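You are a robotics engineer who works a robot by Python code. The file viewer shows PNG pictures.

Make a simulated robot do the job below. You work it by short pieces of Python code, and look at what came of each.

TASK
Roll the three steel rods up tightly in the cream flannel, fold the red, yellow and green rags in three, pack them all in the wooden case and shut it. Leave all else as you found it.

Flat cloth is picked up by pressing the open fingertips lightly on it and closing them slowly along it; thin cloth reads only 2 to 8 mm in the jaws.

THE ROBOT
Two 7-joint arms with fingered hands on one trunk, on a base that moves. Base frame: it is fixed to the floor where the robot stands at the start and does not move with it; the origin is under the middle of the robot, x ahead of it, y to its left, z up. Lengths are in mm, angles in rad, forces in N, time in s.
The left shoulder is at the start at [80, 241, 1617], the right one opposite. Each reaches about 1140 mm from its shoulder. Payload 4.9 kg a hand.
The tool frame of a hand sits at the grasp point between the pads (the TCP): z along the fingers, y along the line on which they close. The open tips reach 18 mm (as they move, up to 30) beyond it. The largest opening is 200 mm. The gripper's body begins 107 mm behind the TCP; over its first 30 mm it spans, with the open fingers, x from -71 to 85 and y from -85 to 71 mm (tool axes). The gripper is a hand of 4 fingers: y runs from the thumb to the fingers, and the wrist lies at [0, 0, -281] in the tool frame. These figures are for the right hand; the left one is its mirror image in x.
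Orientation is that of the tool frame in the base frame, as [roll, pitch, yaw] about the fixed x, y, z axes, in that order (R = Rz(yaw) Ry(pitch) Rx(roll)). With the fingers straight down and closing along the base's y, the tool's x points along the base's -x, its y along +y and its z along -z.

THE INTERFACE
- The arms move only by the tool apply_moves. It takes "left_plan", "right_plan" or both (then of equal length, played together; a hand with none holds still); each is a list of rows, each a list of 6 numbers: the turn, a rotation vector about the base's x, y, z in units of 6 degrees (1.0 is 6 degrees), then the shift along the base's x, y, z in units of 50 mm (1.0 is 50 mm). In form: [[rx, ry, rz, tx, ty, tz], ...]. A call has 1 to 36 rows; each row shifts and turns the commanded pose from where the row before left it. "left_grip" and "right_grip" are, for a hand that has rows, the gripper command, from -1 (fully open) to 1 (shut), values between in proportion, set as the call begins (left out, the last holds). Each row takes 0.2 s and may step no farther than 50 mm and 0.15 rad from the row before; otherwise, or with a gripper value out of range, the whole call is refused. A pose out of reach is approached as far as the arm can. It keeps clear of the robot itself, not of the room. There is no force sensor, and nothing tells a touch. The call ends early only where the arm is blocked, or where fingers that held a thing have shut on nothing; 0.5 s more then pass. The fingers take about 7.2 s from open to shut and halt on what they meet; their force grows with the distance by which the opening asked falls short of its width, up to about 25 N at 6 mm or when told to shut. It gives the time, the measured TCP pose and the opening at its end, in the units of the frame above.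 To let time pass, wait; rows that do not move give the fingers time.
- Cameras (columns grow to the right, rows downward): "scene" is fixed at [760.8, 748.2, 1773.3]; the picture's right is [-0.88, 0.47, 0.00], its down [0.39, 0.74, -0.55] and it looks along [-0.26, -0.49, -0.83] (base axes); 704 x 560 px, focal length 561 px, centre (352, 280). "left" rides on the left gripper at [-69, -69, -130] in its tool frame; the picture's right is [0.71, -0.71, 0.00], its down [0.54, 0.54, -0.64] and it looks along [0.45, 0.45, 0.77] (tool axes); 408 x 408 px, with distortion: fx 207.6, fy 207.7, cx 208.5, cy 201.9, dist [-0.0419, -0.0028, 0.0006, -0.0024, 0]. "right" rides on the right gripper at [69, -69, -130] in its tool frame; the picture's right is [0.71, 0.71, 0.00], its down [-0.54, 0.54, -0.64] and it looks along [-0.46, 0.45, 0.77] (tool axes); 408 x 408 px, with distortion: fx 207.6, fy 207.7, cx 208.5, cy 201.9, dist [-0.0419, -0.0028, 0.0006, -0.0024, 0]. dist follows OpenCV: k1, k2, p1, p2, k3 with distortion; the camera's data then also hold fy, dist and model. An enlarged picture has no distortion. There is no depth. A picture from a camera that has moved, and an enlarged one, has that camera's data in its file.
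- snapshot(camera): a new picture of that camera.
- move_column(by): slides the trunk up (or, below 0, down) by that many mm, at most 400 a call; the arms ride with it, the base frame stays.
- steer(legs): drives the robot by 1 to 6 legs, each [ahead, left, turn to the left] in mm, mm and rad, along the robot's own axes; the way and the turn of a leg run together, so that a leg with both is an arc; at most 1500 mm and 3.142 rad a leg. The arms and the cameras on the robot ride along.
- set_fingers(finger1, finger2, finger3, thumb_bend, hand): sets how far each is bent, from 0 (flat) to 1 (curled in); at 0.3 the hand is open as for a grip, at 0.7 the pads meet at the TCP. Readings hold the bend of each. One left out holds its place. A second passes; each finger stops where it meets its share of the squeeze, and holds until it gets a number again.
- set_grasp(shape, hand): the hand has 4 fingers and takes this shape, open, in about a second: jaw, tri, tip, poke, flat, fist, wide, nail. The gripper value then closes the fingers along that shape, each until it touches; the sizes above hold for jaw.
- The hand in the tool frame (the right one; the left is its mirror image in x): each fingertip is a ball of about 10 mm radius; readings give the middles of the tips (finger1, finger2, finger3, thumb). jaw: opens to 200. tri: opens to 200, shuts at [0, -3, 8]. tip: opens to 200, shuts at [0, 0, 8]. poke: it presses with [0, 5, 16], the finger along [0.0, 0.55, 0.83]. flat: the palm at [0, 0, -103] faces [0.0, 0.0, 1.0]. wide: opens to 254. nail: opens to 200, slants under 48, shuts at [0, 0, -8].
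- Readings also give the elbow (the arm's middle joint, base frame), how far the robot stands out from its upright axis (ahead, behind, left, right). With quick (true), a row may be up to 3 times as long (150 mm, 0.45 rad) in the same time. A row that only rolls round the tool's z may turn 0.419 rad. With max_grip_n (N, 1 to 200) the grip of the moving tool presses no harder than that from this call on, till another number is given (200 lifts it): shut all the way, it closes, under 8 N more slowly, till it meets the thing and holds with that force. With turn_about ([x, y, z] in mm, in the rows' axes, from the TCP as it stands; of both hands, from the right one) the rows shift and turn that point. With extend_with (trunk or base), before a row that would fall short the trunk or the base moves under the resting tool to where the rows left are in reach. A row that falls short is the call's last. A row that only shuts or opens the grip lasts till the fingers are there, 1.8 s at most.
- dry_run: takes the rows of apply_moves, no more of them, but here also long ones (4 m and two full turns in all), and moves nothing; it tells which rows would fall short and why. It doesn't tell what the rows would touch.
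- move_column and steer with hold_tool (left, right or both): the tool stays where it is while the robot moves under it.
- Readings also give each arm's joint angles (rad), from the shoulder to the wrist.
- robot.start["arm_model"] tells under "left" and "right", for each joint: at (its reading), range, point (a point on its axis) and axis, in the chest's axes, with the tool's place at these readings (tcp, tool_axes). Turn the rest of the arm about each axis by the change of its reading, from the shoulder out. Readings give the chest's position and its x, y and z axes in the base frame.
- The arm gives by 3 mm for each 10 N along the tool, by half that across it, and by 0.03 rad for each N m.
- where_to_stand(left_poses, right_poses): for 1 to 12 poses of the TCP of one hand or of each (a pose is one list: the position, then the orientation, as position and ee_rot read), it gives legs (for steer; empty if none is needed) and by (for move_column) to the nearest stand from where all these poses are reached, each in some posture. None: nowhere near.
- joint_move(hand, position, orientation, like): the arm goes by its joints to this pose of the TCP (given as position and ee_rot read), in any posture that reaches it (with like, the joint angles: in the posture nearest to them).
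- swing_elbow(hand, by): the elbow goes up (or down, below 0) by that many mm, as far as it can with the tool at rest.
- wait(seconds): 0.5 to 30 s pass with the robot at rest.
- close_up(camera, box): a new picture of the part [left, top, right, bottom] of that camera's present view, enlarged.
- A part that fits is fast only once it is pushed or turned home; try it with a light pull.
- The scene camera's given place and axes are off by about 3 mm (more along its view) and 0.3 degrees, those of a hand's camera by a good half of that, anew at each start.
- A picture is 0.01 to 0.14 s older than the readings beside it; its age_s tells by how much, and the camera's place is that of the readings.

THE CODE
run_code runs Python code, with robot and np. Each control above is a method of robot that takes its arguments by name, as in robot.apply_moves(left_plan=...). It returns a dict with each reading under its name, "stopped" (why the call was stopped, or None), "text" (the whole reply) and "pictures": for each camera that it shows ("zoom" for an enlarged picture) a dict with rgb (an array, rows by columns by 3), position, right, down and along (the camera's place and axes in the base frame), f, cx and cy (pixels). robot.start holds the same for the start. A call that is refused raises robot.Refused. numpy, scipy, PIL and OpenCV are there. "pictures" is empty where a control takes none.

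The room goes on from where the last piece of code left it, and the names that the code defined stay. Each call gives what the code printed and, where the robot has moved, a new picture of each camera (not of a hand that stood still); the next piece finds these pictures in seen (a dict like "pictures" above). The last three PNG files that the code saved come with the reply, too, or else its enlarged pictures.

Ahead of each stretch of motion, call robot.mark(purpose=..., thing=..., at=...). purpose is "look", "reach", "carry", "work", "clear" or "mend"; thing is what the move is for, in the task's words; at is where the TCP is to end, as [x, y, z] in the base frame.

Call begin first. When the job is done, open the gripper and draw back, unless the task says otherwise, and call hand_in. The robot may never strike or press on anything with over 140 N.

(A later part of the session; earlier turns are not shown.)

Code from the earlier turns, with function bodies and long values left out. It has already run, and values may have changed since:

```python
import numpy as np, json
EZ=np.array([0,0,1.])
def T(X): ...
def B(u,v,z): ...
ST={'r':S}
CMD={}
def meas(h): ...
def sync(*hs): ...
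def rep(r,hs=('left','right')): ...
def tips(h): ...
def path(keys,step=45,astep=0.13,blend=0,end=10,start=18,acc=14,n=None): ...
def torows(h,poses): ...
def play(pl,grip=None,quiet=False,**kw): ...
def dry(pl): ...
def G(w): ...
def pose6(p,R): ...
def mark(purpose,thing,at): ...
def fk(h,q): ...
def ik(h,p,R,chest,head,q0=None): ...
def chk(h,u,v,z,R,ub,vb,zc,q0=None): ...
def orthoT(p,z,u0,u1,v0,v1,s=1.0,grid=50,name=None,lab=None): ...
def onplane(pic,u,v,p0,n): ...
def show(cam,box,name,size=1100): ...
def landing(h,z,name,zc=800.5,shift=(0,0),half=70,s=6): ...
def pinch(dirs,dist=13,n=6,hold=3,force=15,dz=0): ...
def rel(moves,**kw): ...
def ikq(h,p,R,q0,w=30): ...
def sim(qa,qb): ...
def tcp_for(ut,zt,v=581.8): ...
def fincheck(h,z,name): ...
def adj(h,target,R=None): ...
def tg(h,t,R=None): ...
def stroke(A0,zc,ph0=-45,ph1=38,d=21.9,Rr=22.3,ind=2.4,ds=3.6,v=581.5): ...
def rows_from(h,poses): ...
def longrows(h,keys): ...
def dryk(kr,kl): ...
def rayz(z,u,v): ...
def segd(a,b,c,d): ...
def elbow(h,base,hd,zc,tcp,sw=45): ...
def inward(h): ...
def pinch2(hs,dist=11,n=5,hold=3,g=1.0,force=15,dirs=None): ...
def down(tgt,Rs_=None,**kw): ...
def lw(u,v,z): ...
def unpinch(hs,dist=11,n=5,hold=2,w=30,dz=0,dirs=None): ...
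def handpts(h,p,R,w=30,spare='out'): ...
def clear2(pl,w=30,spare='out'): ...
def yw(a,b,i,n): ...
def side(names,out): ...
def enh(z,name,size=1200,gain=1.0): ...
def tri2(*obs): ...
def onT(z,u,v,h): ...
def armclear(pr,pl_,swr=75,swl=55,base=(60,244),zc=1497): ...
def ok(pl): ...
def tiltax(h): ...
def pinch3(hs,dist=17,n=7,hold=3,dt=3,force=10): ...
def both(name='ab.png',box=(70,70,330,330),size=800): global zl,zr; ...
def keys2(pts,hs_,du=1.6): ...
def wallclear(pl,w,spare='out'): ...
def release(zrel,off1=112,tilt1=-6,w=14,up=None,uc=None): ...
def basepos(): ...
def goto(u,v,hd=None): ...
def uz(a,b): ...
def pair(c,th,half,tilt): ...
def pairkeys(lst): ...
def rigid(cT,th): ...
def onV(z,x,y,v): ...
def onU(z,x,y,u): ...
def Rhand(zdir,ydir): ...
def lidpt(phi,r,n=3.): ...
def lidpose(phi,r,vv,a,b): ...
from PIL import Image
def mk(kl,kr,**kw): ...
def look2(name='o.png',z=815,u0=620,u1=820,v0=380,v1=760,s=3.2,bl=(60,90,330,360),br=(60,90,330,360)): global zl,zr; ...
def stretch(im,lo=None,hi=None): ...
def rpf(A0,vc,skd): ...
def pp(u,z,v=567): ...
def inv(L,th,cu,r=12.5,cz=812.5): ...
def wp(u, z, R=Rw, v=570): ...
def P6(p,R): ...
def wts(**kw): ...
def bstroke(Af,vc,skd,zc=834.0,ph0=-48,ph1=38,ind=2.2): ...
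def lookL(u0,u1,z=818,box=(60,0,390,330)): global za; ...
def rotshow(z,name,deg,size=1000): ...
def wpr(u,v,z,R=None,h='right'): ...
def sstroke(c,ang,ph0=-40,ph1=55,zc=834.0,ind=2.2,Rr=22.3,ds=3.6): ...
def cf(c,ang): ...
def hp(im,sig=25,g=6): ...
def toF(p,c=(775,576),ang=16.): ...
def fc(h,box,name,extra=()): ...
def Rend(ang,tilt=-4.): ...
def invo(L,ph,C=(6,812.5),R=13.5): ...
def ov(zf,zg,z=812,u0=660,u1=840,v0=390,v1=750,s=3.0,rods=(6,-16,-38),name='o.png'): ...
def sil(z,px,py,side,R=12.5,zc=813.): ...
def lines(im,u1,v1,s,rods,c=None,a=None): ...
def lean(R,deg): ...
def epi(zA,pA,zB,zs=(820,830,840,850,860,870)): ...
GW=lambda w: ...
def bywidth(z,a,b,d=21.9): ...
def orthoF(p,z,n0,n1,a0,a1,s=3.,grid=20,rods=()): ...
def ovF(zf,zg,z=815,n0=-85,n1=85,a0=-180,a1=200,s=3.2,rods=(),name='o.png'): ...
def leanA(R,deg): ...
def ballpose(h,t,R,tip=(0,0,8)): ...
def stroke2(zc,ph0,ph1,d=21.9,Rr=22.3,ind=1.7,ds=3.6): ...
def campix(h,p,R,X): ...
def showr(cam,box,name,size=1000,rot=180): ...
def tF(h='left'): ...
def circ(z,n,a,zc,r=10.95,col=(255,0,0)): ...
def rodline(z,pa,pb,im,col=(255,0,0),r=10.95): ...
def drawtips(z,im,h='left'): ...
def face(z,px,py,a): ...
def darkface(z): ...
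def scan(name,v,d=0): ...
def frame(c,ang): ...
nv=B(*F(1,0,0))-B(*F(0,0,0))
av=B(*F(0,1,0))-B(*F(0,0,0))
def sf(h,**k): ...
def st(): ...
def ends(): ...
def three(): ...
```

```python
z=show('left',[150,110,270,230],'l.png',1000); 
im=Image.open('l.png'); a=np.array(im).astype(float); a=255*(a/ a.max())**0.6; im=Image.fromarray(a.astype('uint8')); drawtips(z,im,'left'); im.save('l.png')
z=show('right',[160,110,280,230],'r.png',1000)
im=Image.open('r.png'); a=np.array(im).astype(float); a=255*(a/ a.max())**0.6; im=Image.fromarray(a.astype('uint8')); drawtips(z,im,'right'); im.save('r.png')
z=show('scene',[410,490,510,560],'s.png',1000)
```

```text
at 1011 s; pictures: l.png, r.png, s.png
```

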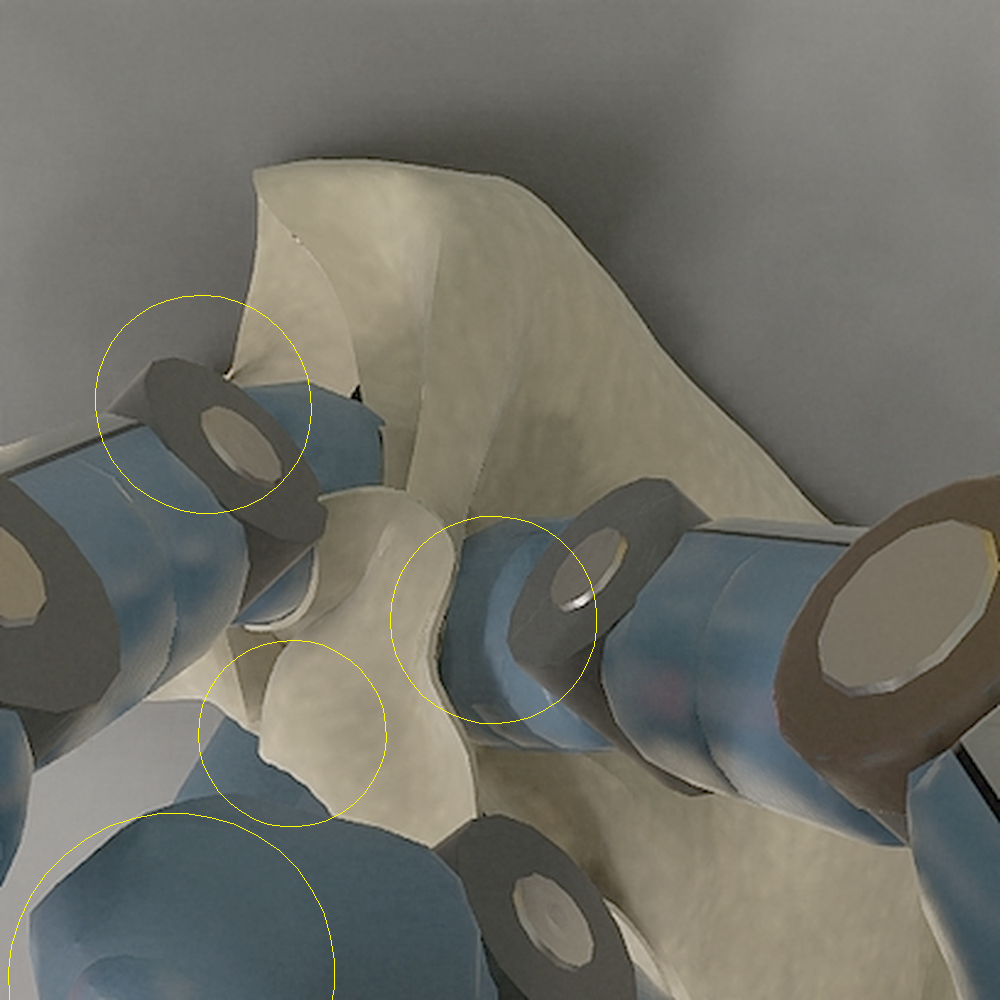

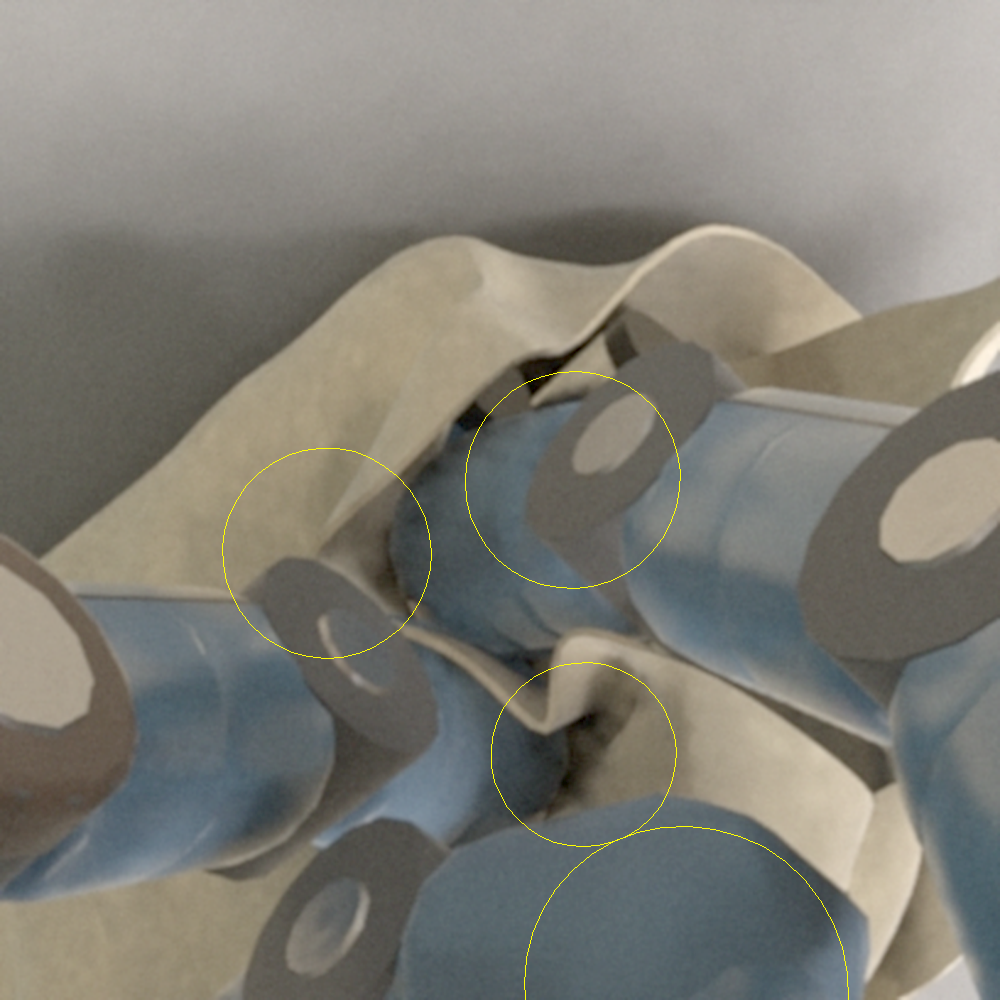

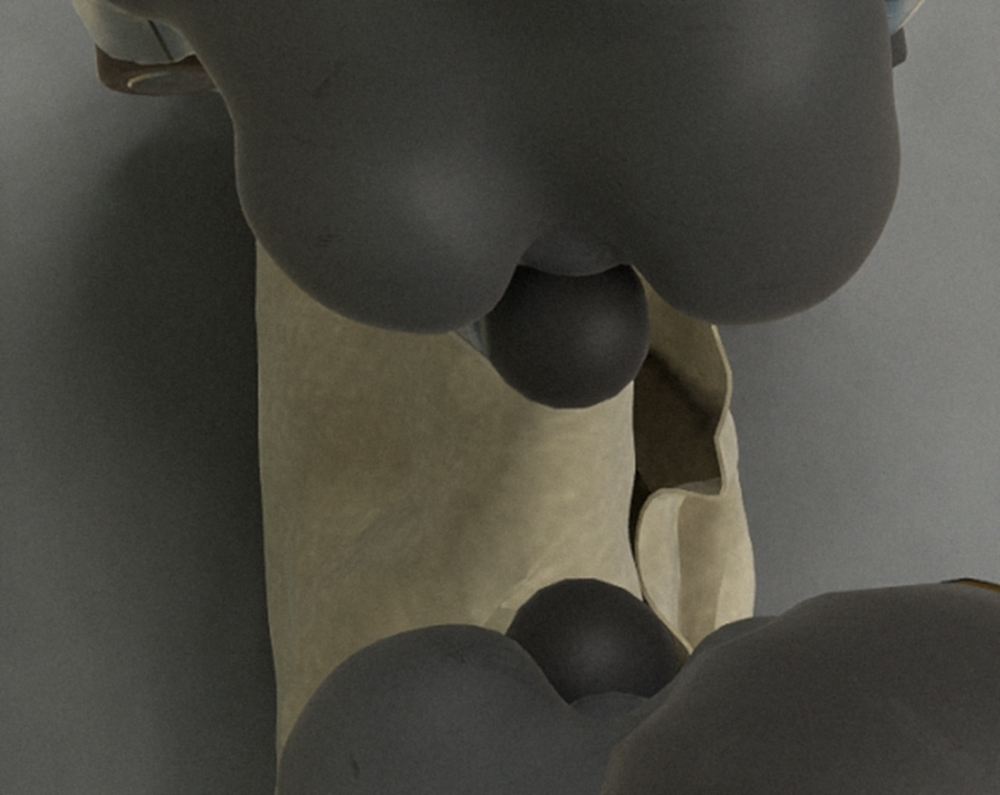

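```python
ST['r']=robot.wait(seconds=0.5); st(); ends(); print(tF('left'),tF('right'))
def enh(cam,box,name,size=1000,g=0.6,h=None):
    z=show(cam,box,name,size); a=np.array(Image.open(name)).astype(float); a=255*(a/a.max())**g; im=Image.fromarray(a.astype('uint8'))
    if h: drawtips(z,im,h)
    im.save(name); return z
z=enh('left',[110,90,330,310],'l.png',h='left')
z=enh('right',[90,90,310,310],'r.png',h='right')
z=show('scene',[390,470,530,560],'s.png',1000)
```

```text
1011.3 l TCP [ -1.4  80.9 846.4] err [ 1.6 -0.1  4.1] [0.64, 0.63, 1.0, 0.76] tool [[-20.0, 4.2, 12.9], [0.5, 22.4, 12.2], [0.5, -1.3, 3.8]] gap 3.7
1011.3 r TCP [  0.4 -80.2 841.6] err [-0.5  0.1 -0.2] [0.69, 0.64, 1.0, 0.82] tool [[14.0, 0.2, 7.3], [-0.1, 22.4, 10.8], [0.9, 8.7, -5.0]] gap -6.3
ends [  3.  100.9 833.6] [  0.6 -94.2 834.3] 195.1
[[3.0, 100.9, 833.6], [21.0, 80.2, 834.3], [-2.1, 107.0, 903.4], [-2.7, 80.4, 842.6]] [[0.6, -94.2, 834.3], [22.9, -80.3, 830.9], [0.2, -105.4, 898.5], [9.1, -81.2, 846.6]]
at 1013 s; pictures: scene, left, l.png, r.png, s.png
```

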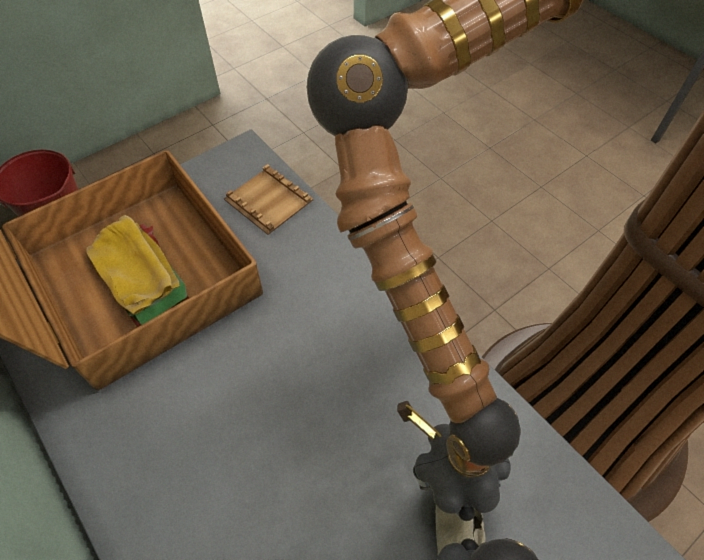

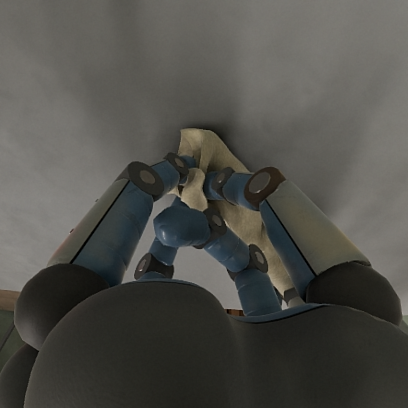

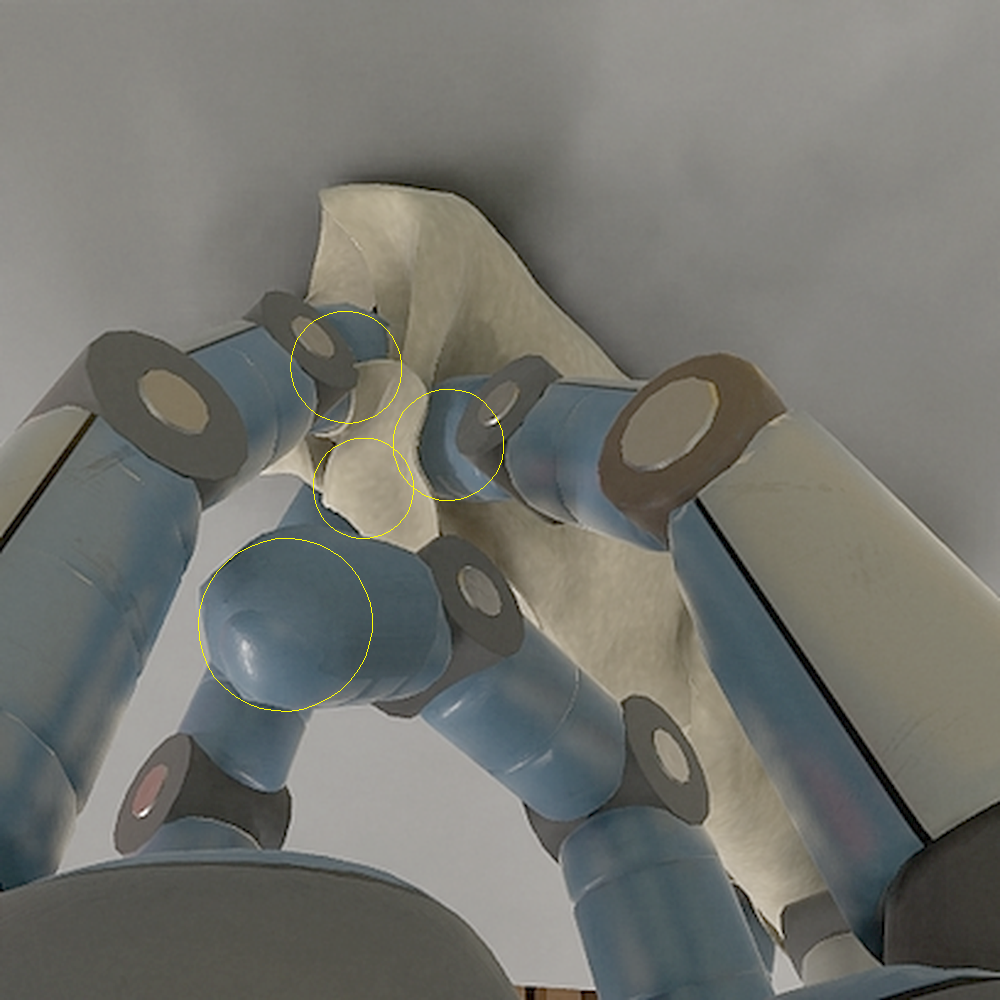

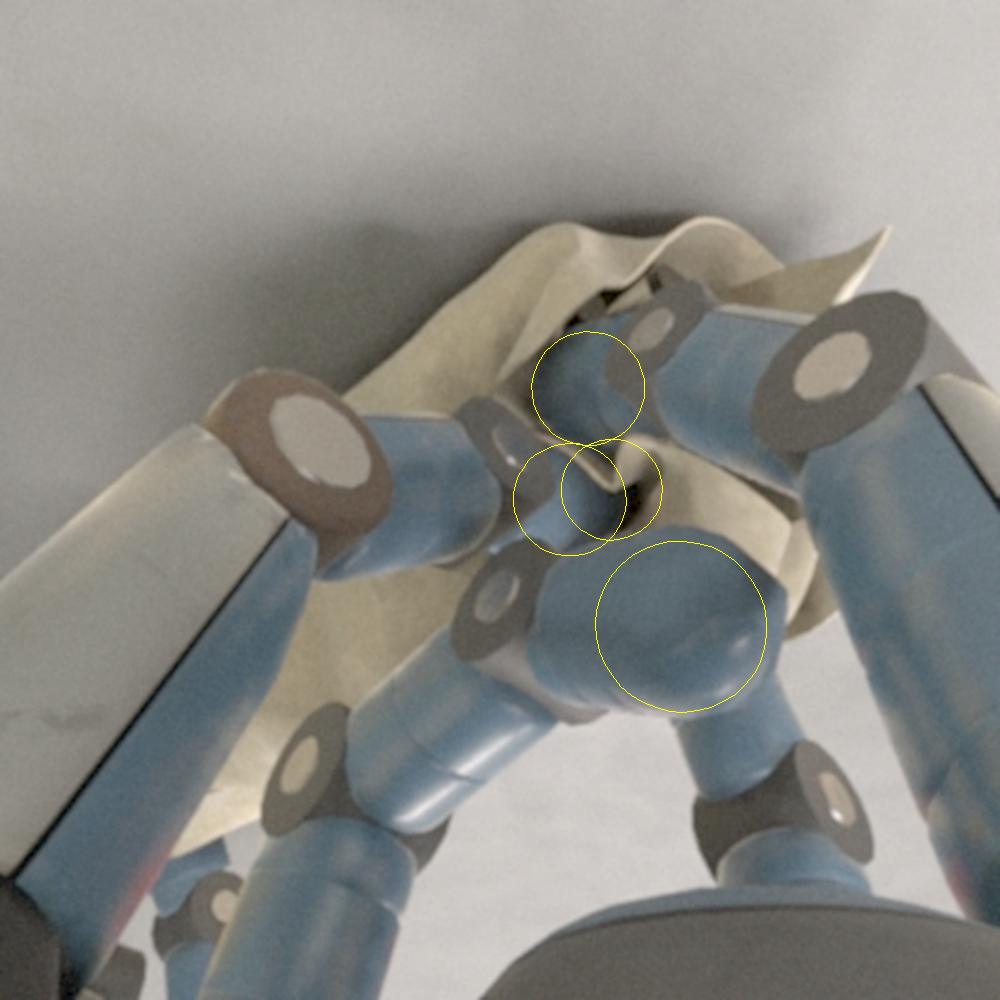

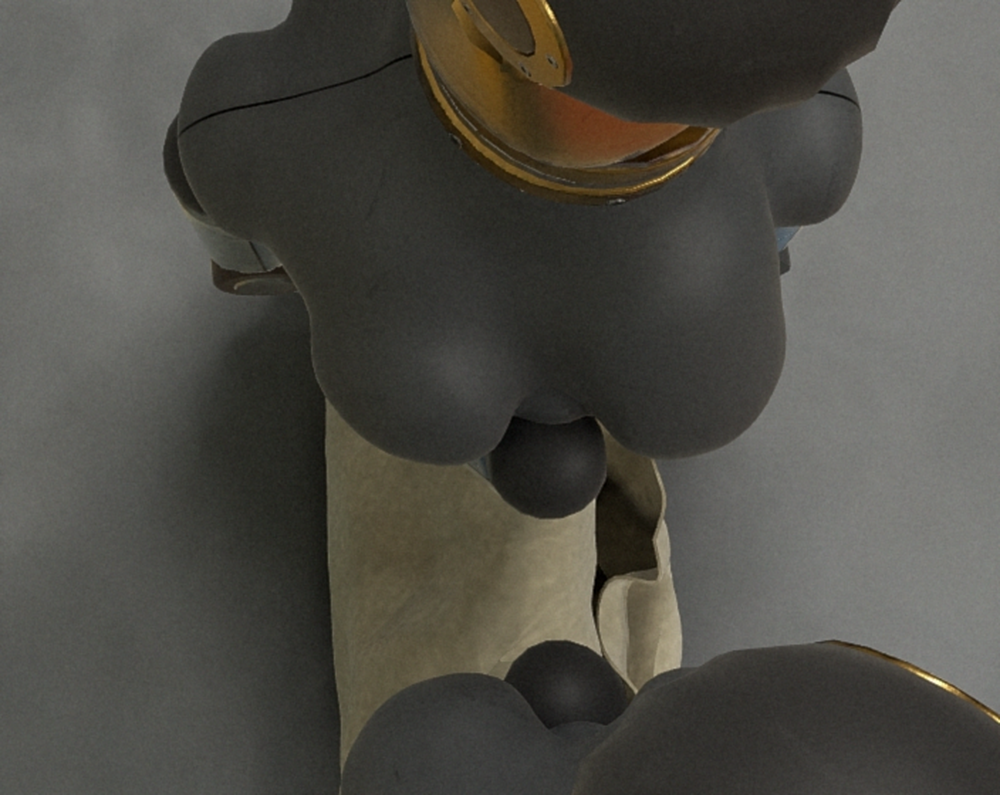

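```python
mark('mend','roll of steel rods in the cream flannel',CMD['left'][0]+B(0,0,6))
sf('left',finger1=0.52,finger2=0.645)
sf('right',finger1=0.52,finger2=0.645)
r=play(rel({'left':[(0,0,6)],'right':[(0,0,7)]},n=2),quiet=True)
sf('left',thumb_bend=0.52)
sf('right',thumb_bend=0.52)
print(tF('left'),tF('right'))
three()
```

```text
1014.7 l TCP [ -0.2  80.  842.9] err [ 0.1 -0.1  0.6] [0.58, 0.64, 1.0, 0.71] tool [[-37.6, 0.1, 13.1], [0.0, 25.4, 8.3], [0.2, -1.5, 3.9]] gap 6.9
1014.7 r TCP [  0.4 -80.1 841.5] err [-0.4  0.1 -0.3] [0.69, 0.64, 1.0, 0.82] tool [[14.0, 0.2, 7.3], [-0.1, 22.4, 10.8], [0.9, 8.7, -5.0]] gap -6.3
1016.1 l TCP [ -0.2  79.8 842.6] err [ 0.1 -0.3  0.3] [0.52, 0.64, 1.0, 0.71] tool [[-54.4, 0.1, 7.9], [0.0, 25.4, 8.3], [0.2, -1.5, 3.9]] gap 6.9
1016.1 r TCP [  0.4 -79.9 841.2] err [-0.2  0.3 -0.6] [0.61, 0.63, 1.0, 0.85] tool [[33.4, -0.7, 6.0], [-0.5, 26.8, 8.4], [0.3, 13.2, -8.1]] gap -6.4
1018.3 l TCP [ -0.6  79.3 847.9] err [ 0.1 -0.9 -0.4] [0.52, 0.64, 1.0, 0.58] tool [[-54.4, 0.1, 7.9], [0.0, 25.4, 8.3], [-0.1, -35.5, 5.9]] gap 40.9
1018.3 r TCP [ -0.1 -80.1 848. ] err [ 0.  -0.1 -0.8] [0.52, 0.63, 1.0, 0.85] tool [[54.6, 0.3, 7.6], [-0.5, 26.8, 8.4], [0.3, 13.2, -8.1]] gap -6.4
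1019.6 l TCP [ -0.5  79.3 847.9] err [-0.  -0.9 -0.4] [0.52, 0.64, 1.0, 0.52] tool [[-54.4, 0.1, 7.9], [0.0, 25.4, 8.3], [-0.1, -53.0, 8.6]] gap 58.4
1019.6 r TCP [ -0.  -80.  848.6] err [ 0.  -0.  -0.2] [0.52, 0.64, 1.0, 0.61] tool [[54.6, 0.3, 7.6], [-0.1, 25.1, 8.7], [0.0, -25.9, 4.1]] gap 31.0
[[-0.1, 133.7, 840.0], [24.9, 79.2, 839.7], [-1.3, 105.5, 904.9], [-53.5, 79.7, 839.1]] [[-0.0, -134.6, 841.0], [25.1, -80.1, 840.0], [-0.3, -105.2, 905.5], [-25.9, -79.9, 844.4]]
at 1020 s; pictures: scene, right, left, l.png, r.png, s.png
```

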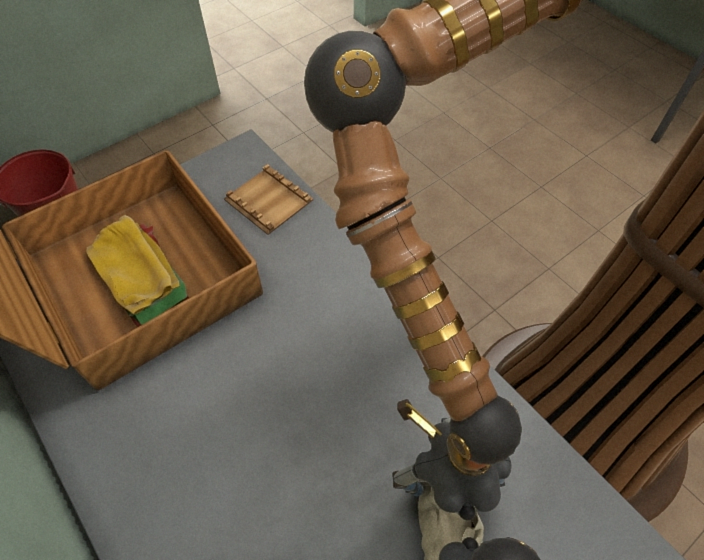

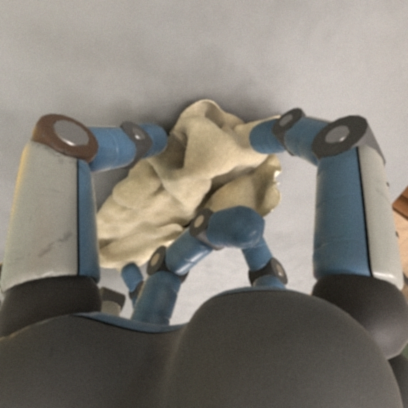

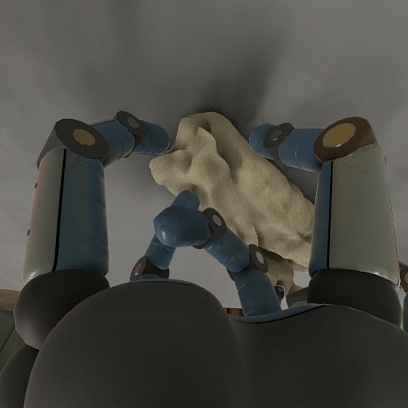

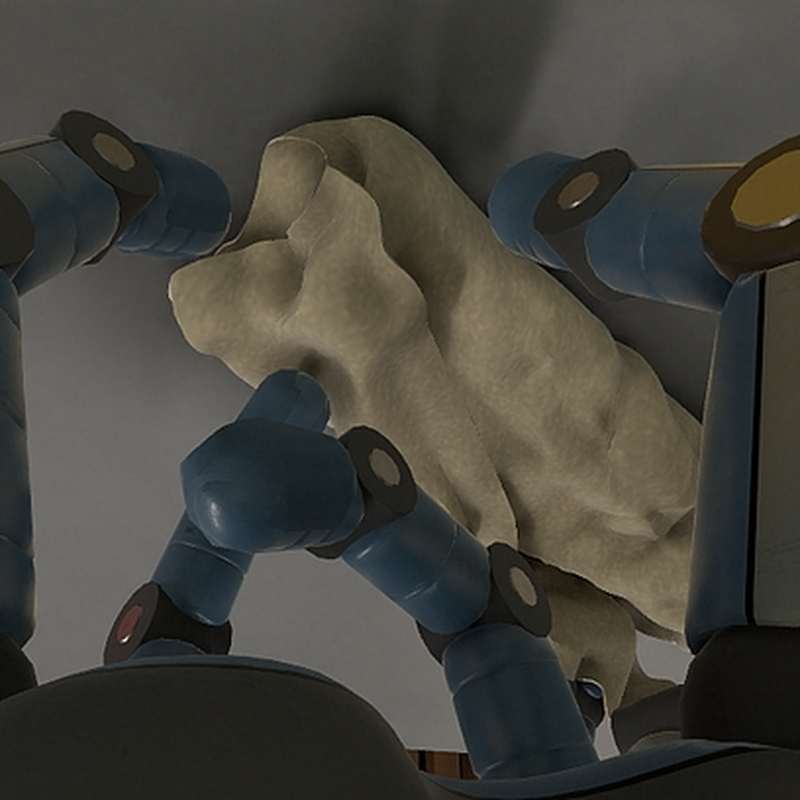

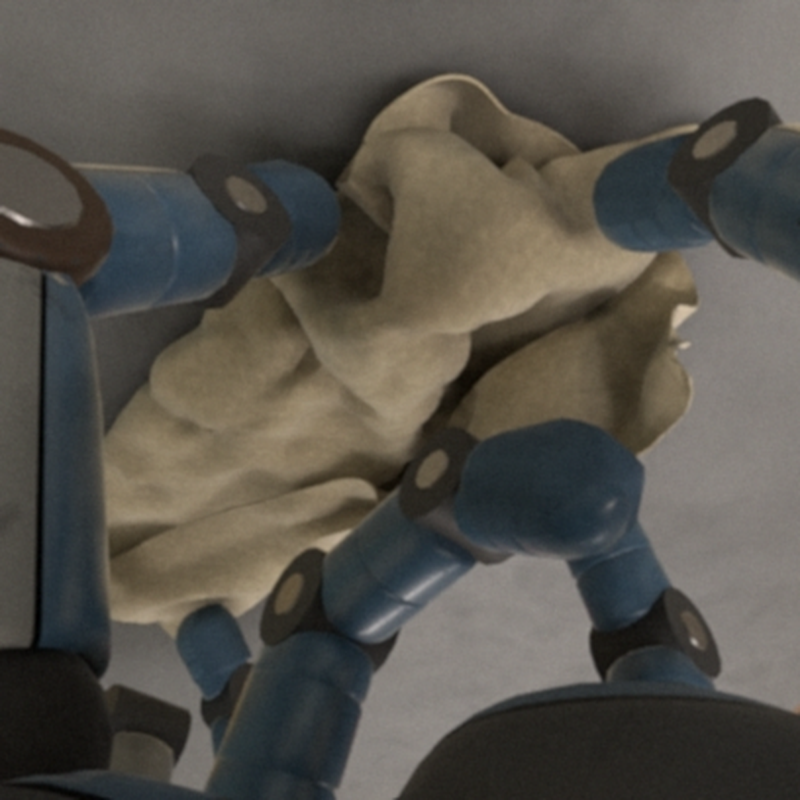

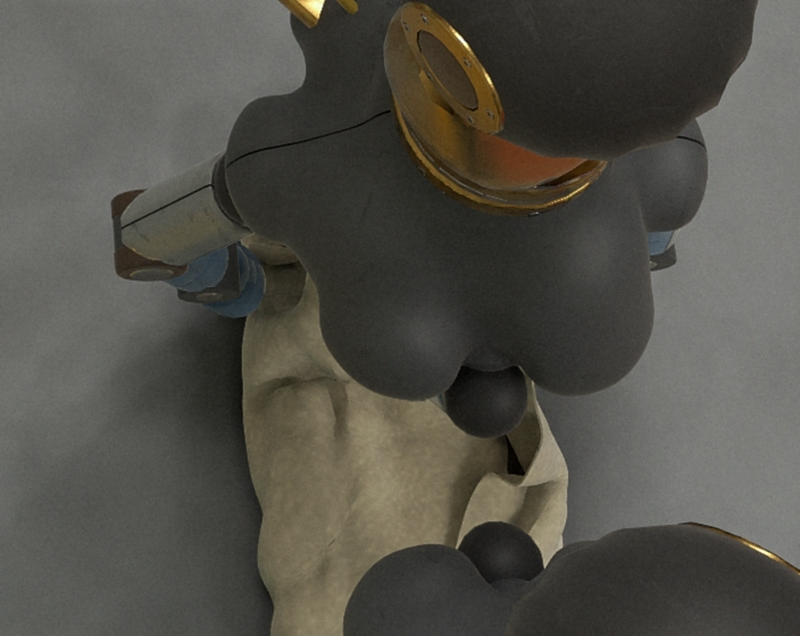

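```python
z=enh('left',[130,90,330,310],'l.png',size=1100,g=0.8)
z=enh('right',[90,80,300,290],'r.png',size=1100,g=0.9)
z=show('scene',[400,470,510,560],'s.png',1100)
```

```text
at 1020 s; pictures: l.png, r.png, s.png
```

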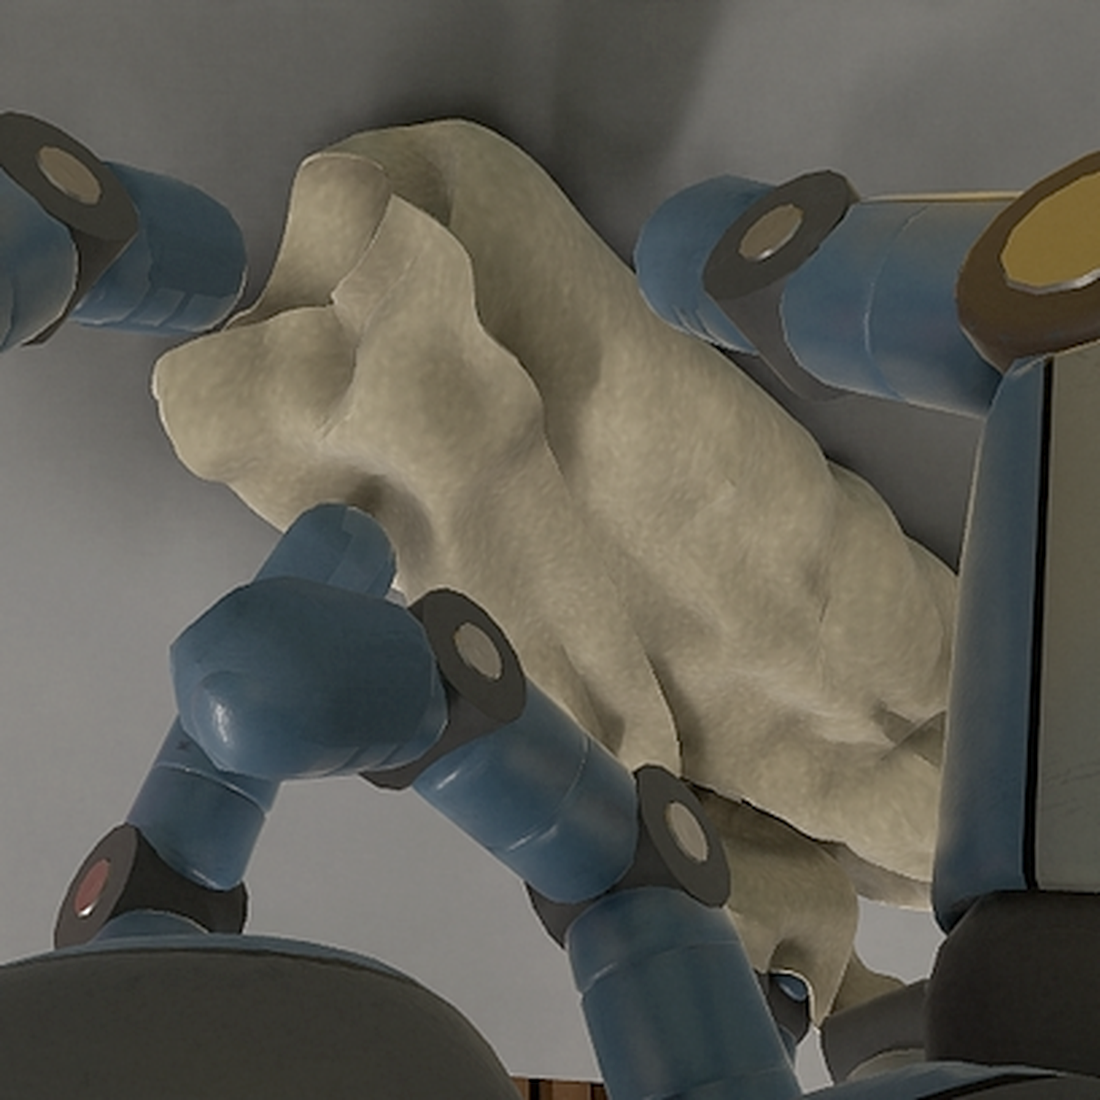

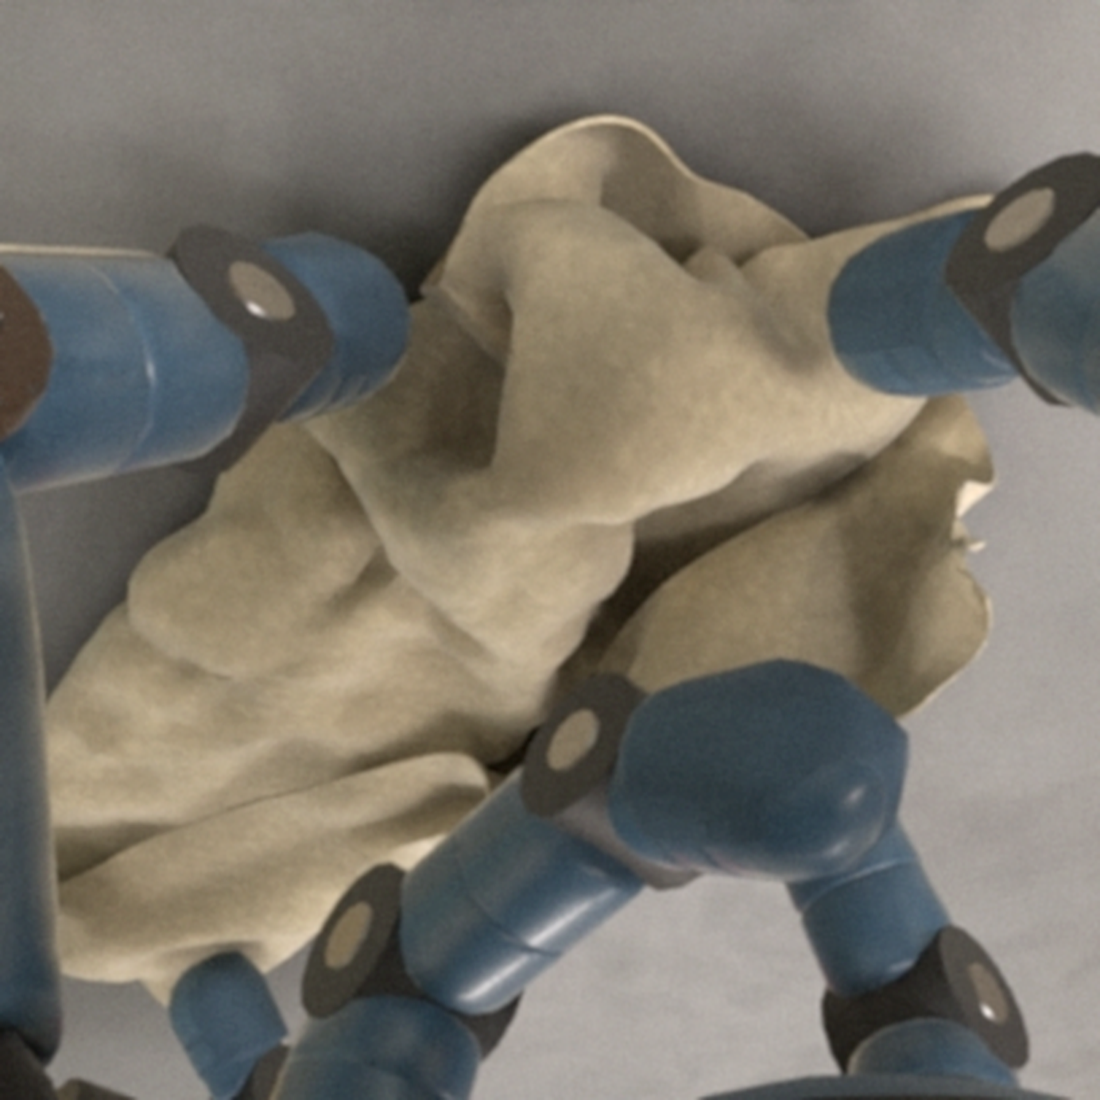

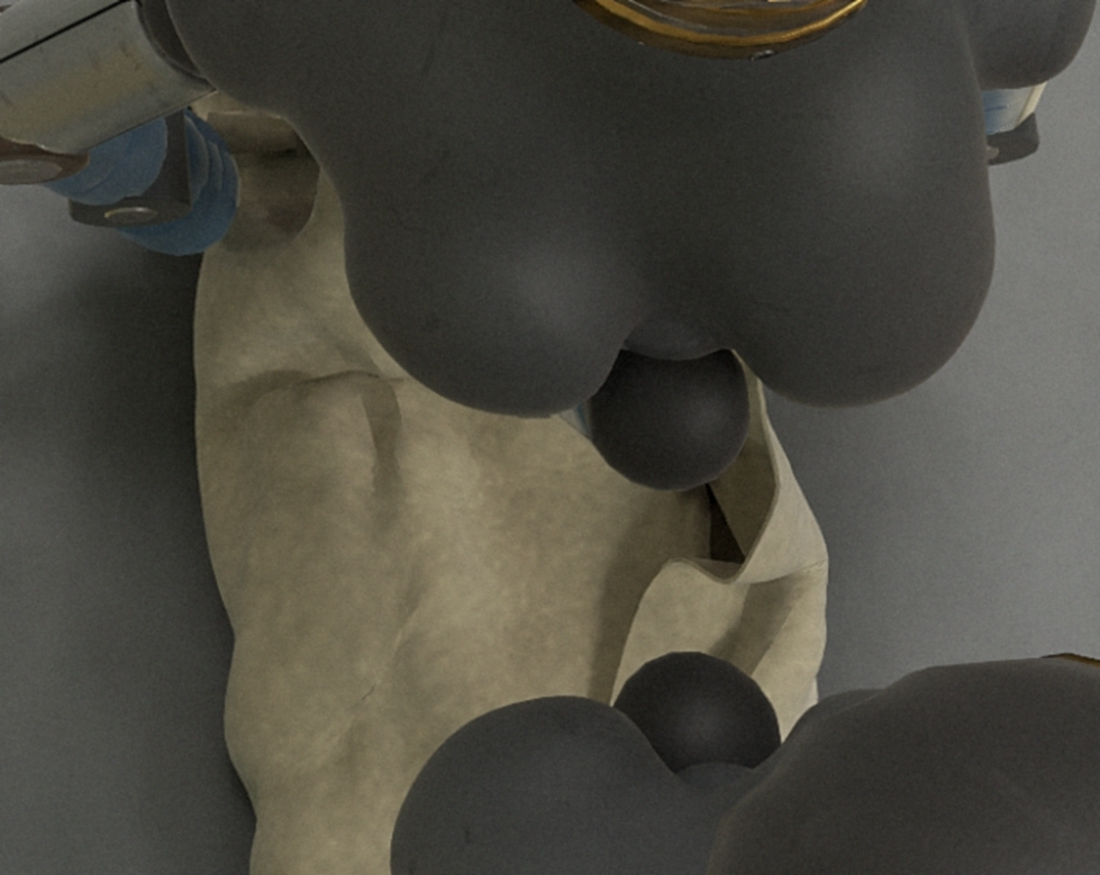

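```python
mark('mend','flap of the cream flannel',CMD['right'][0]-42*nv)
def relF(moves,**kw):
    return path({h:[(CMD[h][0]+m[0]*nv+m[1]*av+m[2]*EZ,CMD[h][1]) for m in ms] for h,ms in moves.items()},**kw)
r=play(relF({'left':[(-4,0,-2),(-36,0,-2)],'right':[(-4,0,-2),(-42,0,-2)]},n=6),quiet=True)
st();print(tF('left'),tF('right'))
three()
```

```text
1021.8 l TCP [-36.4  79.4 846.4] err [-0.  -0.8  0.1] [0.52, 0.64, 1.0, 0.52] tool [[-54.4, 0.1, 7.9], [0.0, 25.4, 8.3], [-0.1, -53.0, 8.6]] gap 58.4
1021.8 r TCP [-41.8 -79.9 847.1] err [-0.1  0.2  0.3] [0.52, 0.64, 1.0, 0.52] tool [[54.6, 0.3, 7.6], [-0.1, 25.1, 8.7], [0.0, -54.3, 7.8]] gap 59.4
[[-36.0, 133.8, 838.5], [-11.0, 79.2, 838.2], [-37.2, 105.6, 903.4], [-89.4, 79.8, 837.6]] [[-41.8, -134.5, 839.5], [-16.6, -80.0, 838.5], [-42.0, -105.1, 904.0], [-96.0, -79.6, 839.1]]
at 1022 s; pictures: scene, right, left, l.png, r.png, s.png
```

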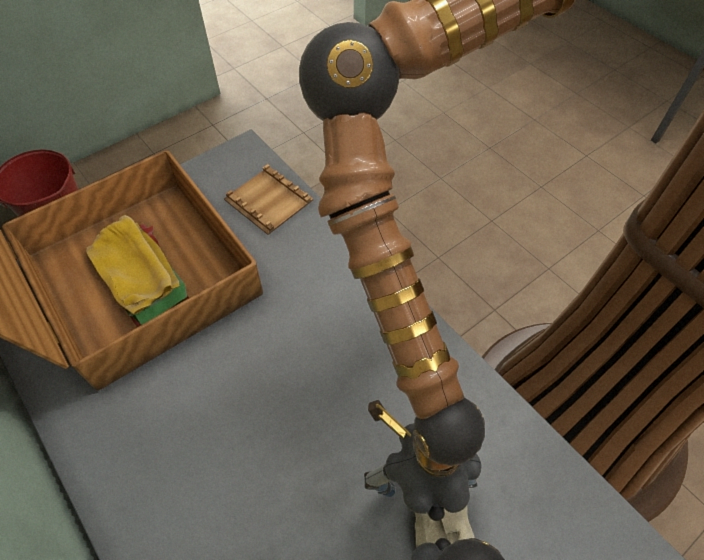

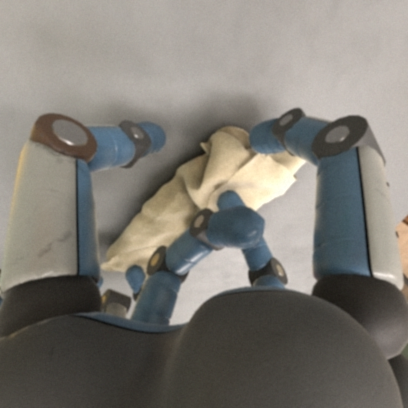

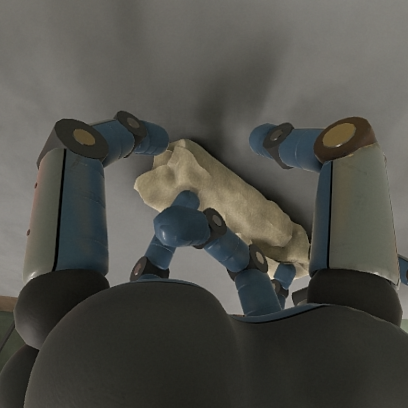

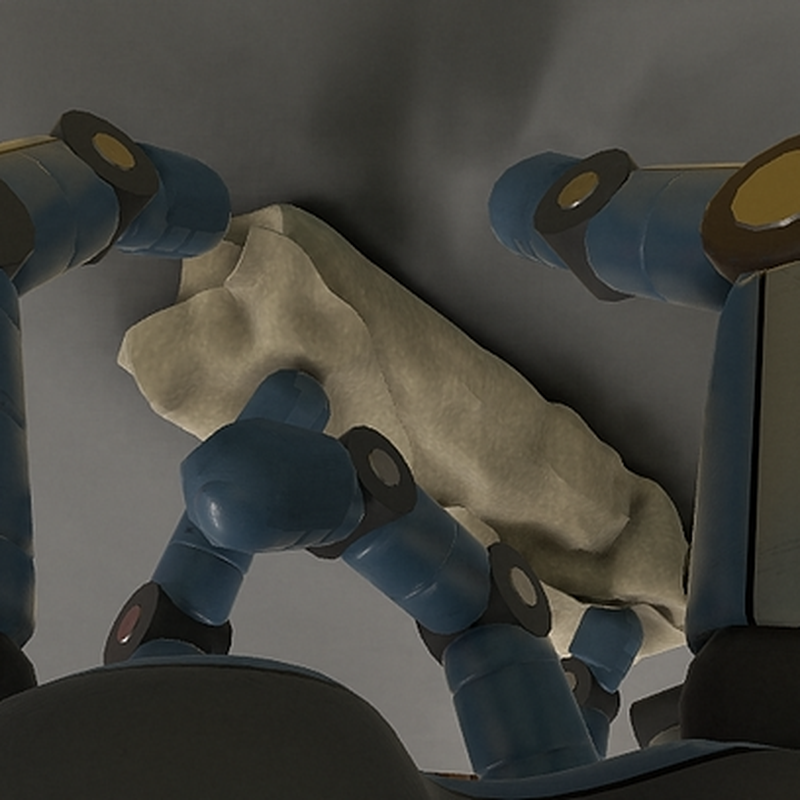

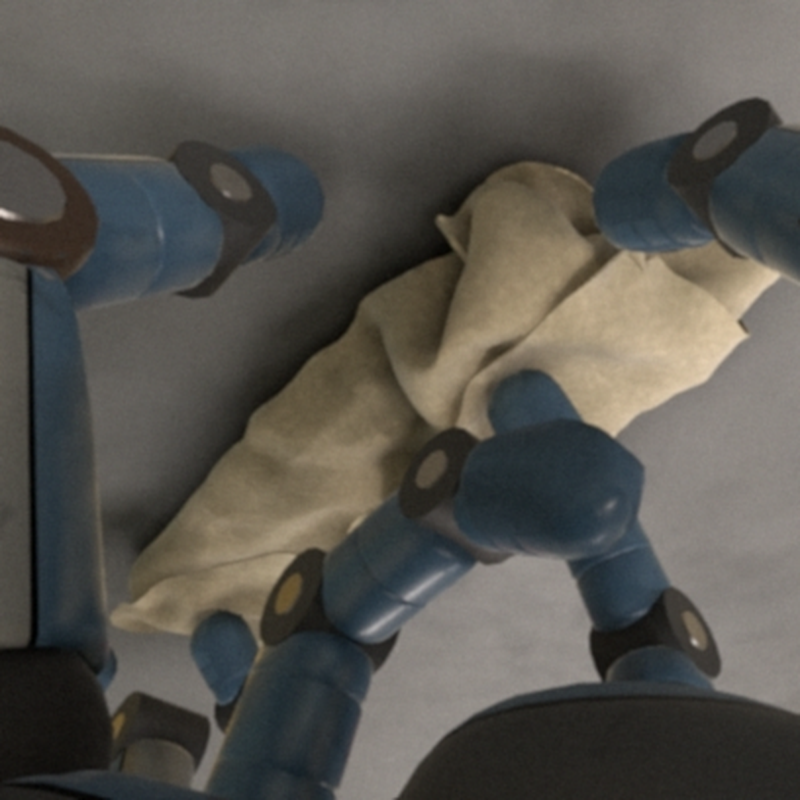

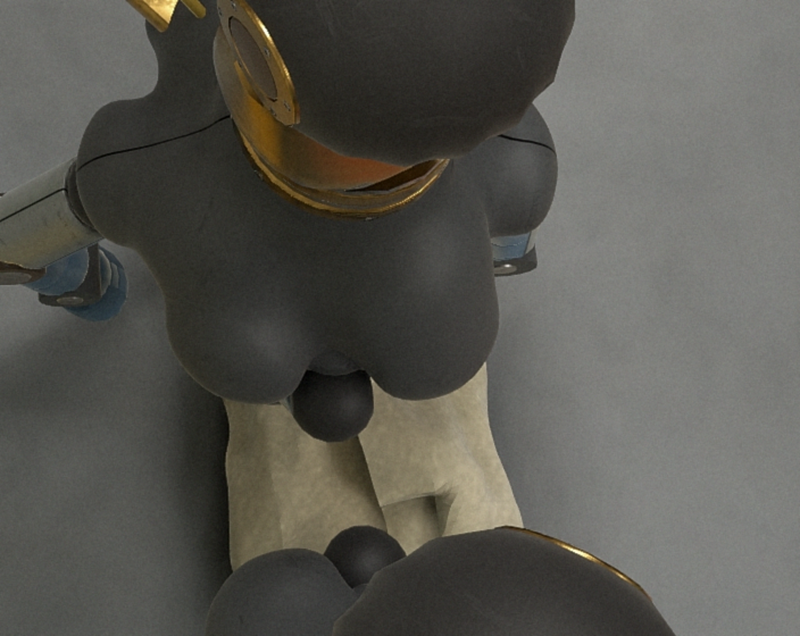

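```python
pl=relF({'left':[(0,3,22),(24,90,30)],'right':[(0,-3,22),(30,-90,30)]},blend=10)
print(ok(pl))
mark('reach','roll of steel rods in the cream flannel',pl['left'][-1][0])
r=play(pl,quiet=True); st()
zl=enh('left',[110,130,370,390],'l.png',size=1100,g=0.75)
zr=enh('right',[40,130,300,390],'r.png',size=1100,g=0.9)
zs=show('scene',[390,440,510,560],'s.png',1100)
```

```text
True
1023.2 l TCP [-12.3 169.7 875.8] err [ 0.  -0.4 -0.5] [0.52, 0.64, 1.0, 0.52] tool [[-54.4, 0.1, 7.9], [0.0, 25.4, 8.3], [-0.1, -53.0, 8.6]] gap 58.4
1023.2 r TCP [ -11.5 -170.3  877. ] err [-0.6  0.   0.2] [0.52, 0.64, 1.0, 0.52] tool [[54.6, 0.3, 7.6], [-0.1, 25.1, 8.7], [0.0, -54.3, 7.8]] gap 59.4
at 1023 s; pictures: scene, right, left, l.png, r.png, s.png
```

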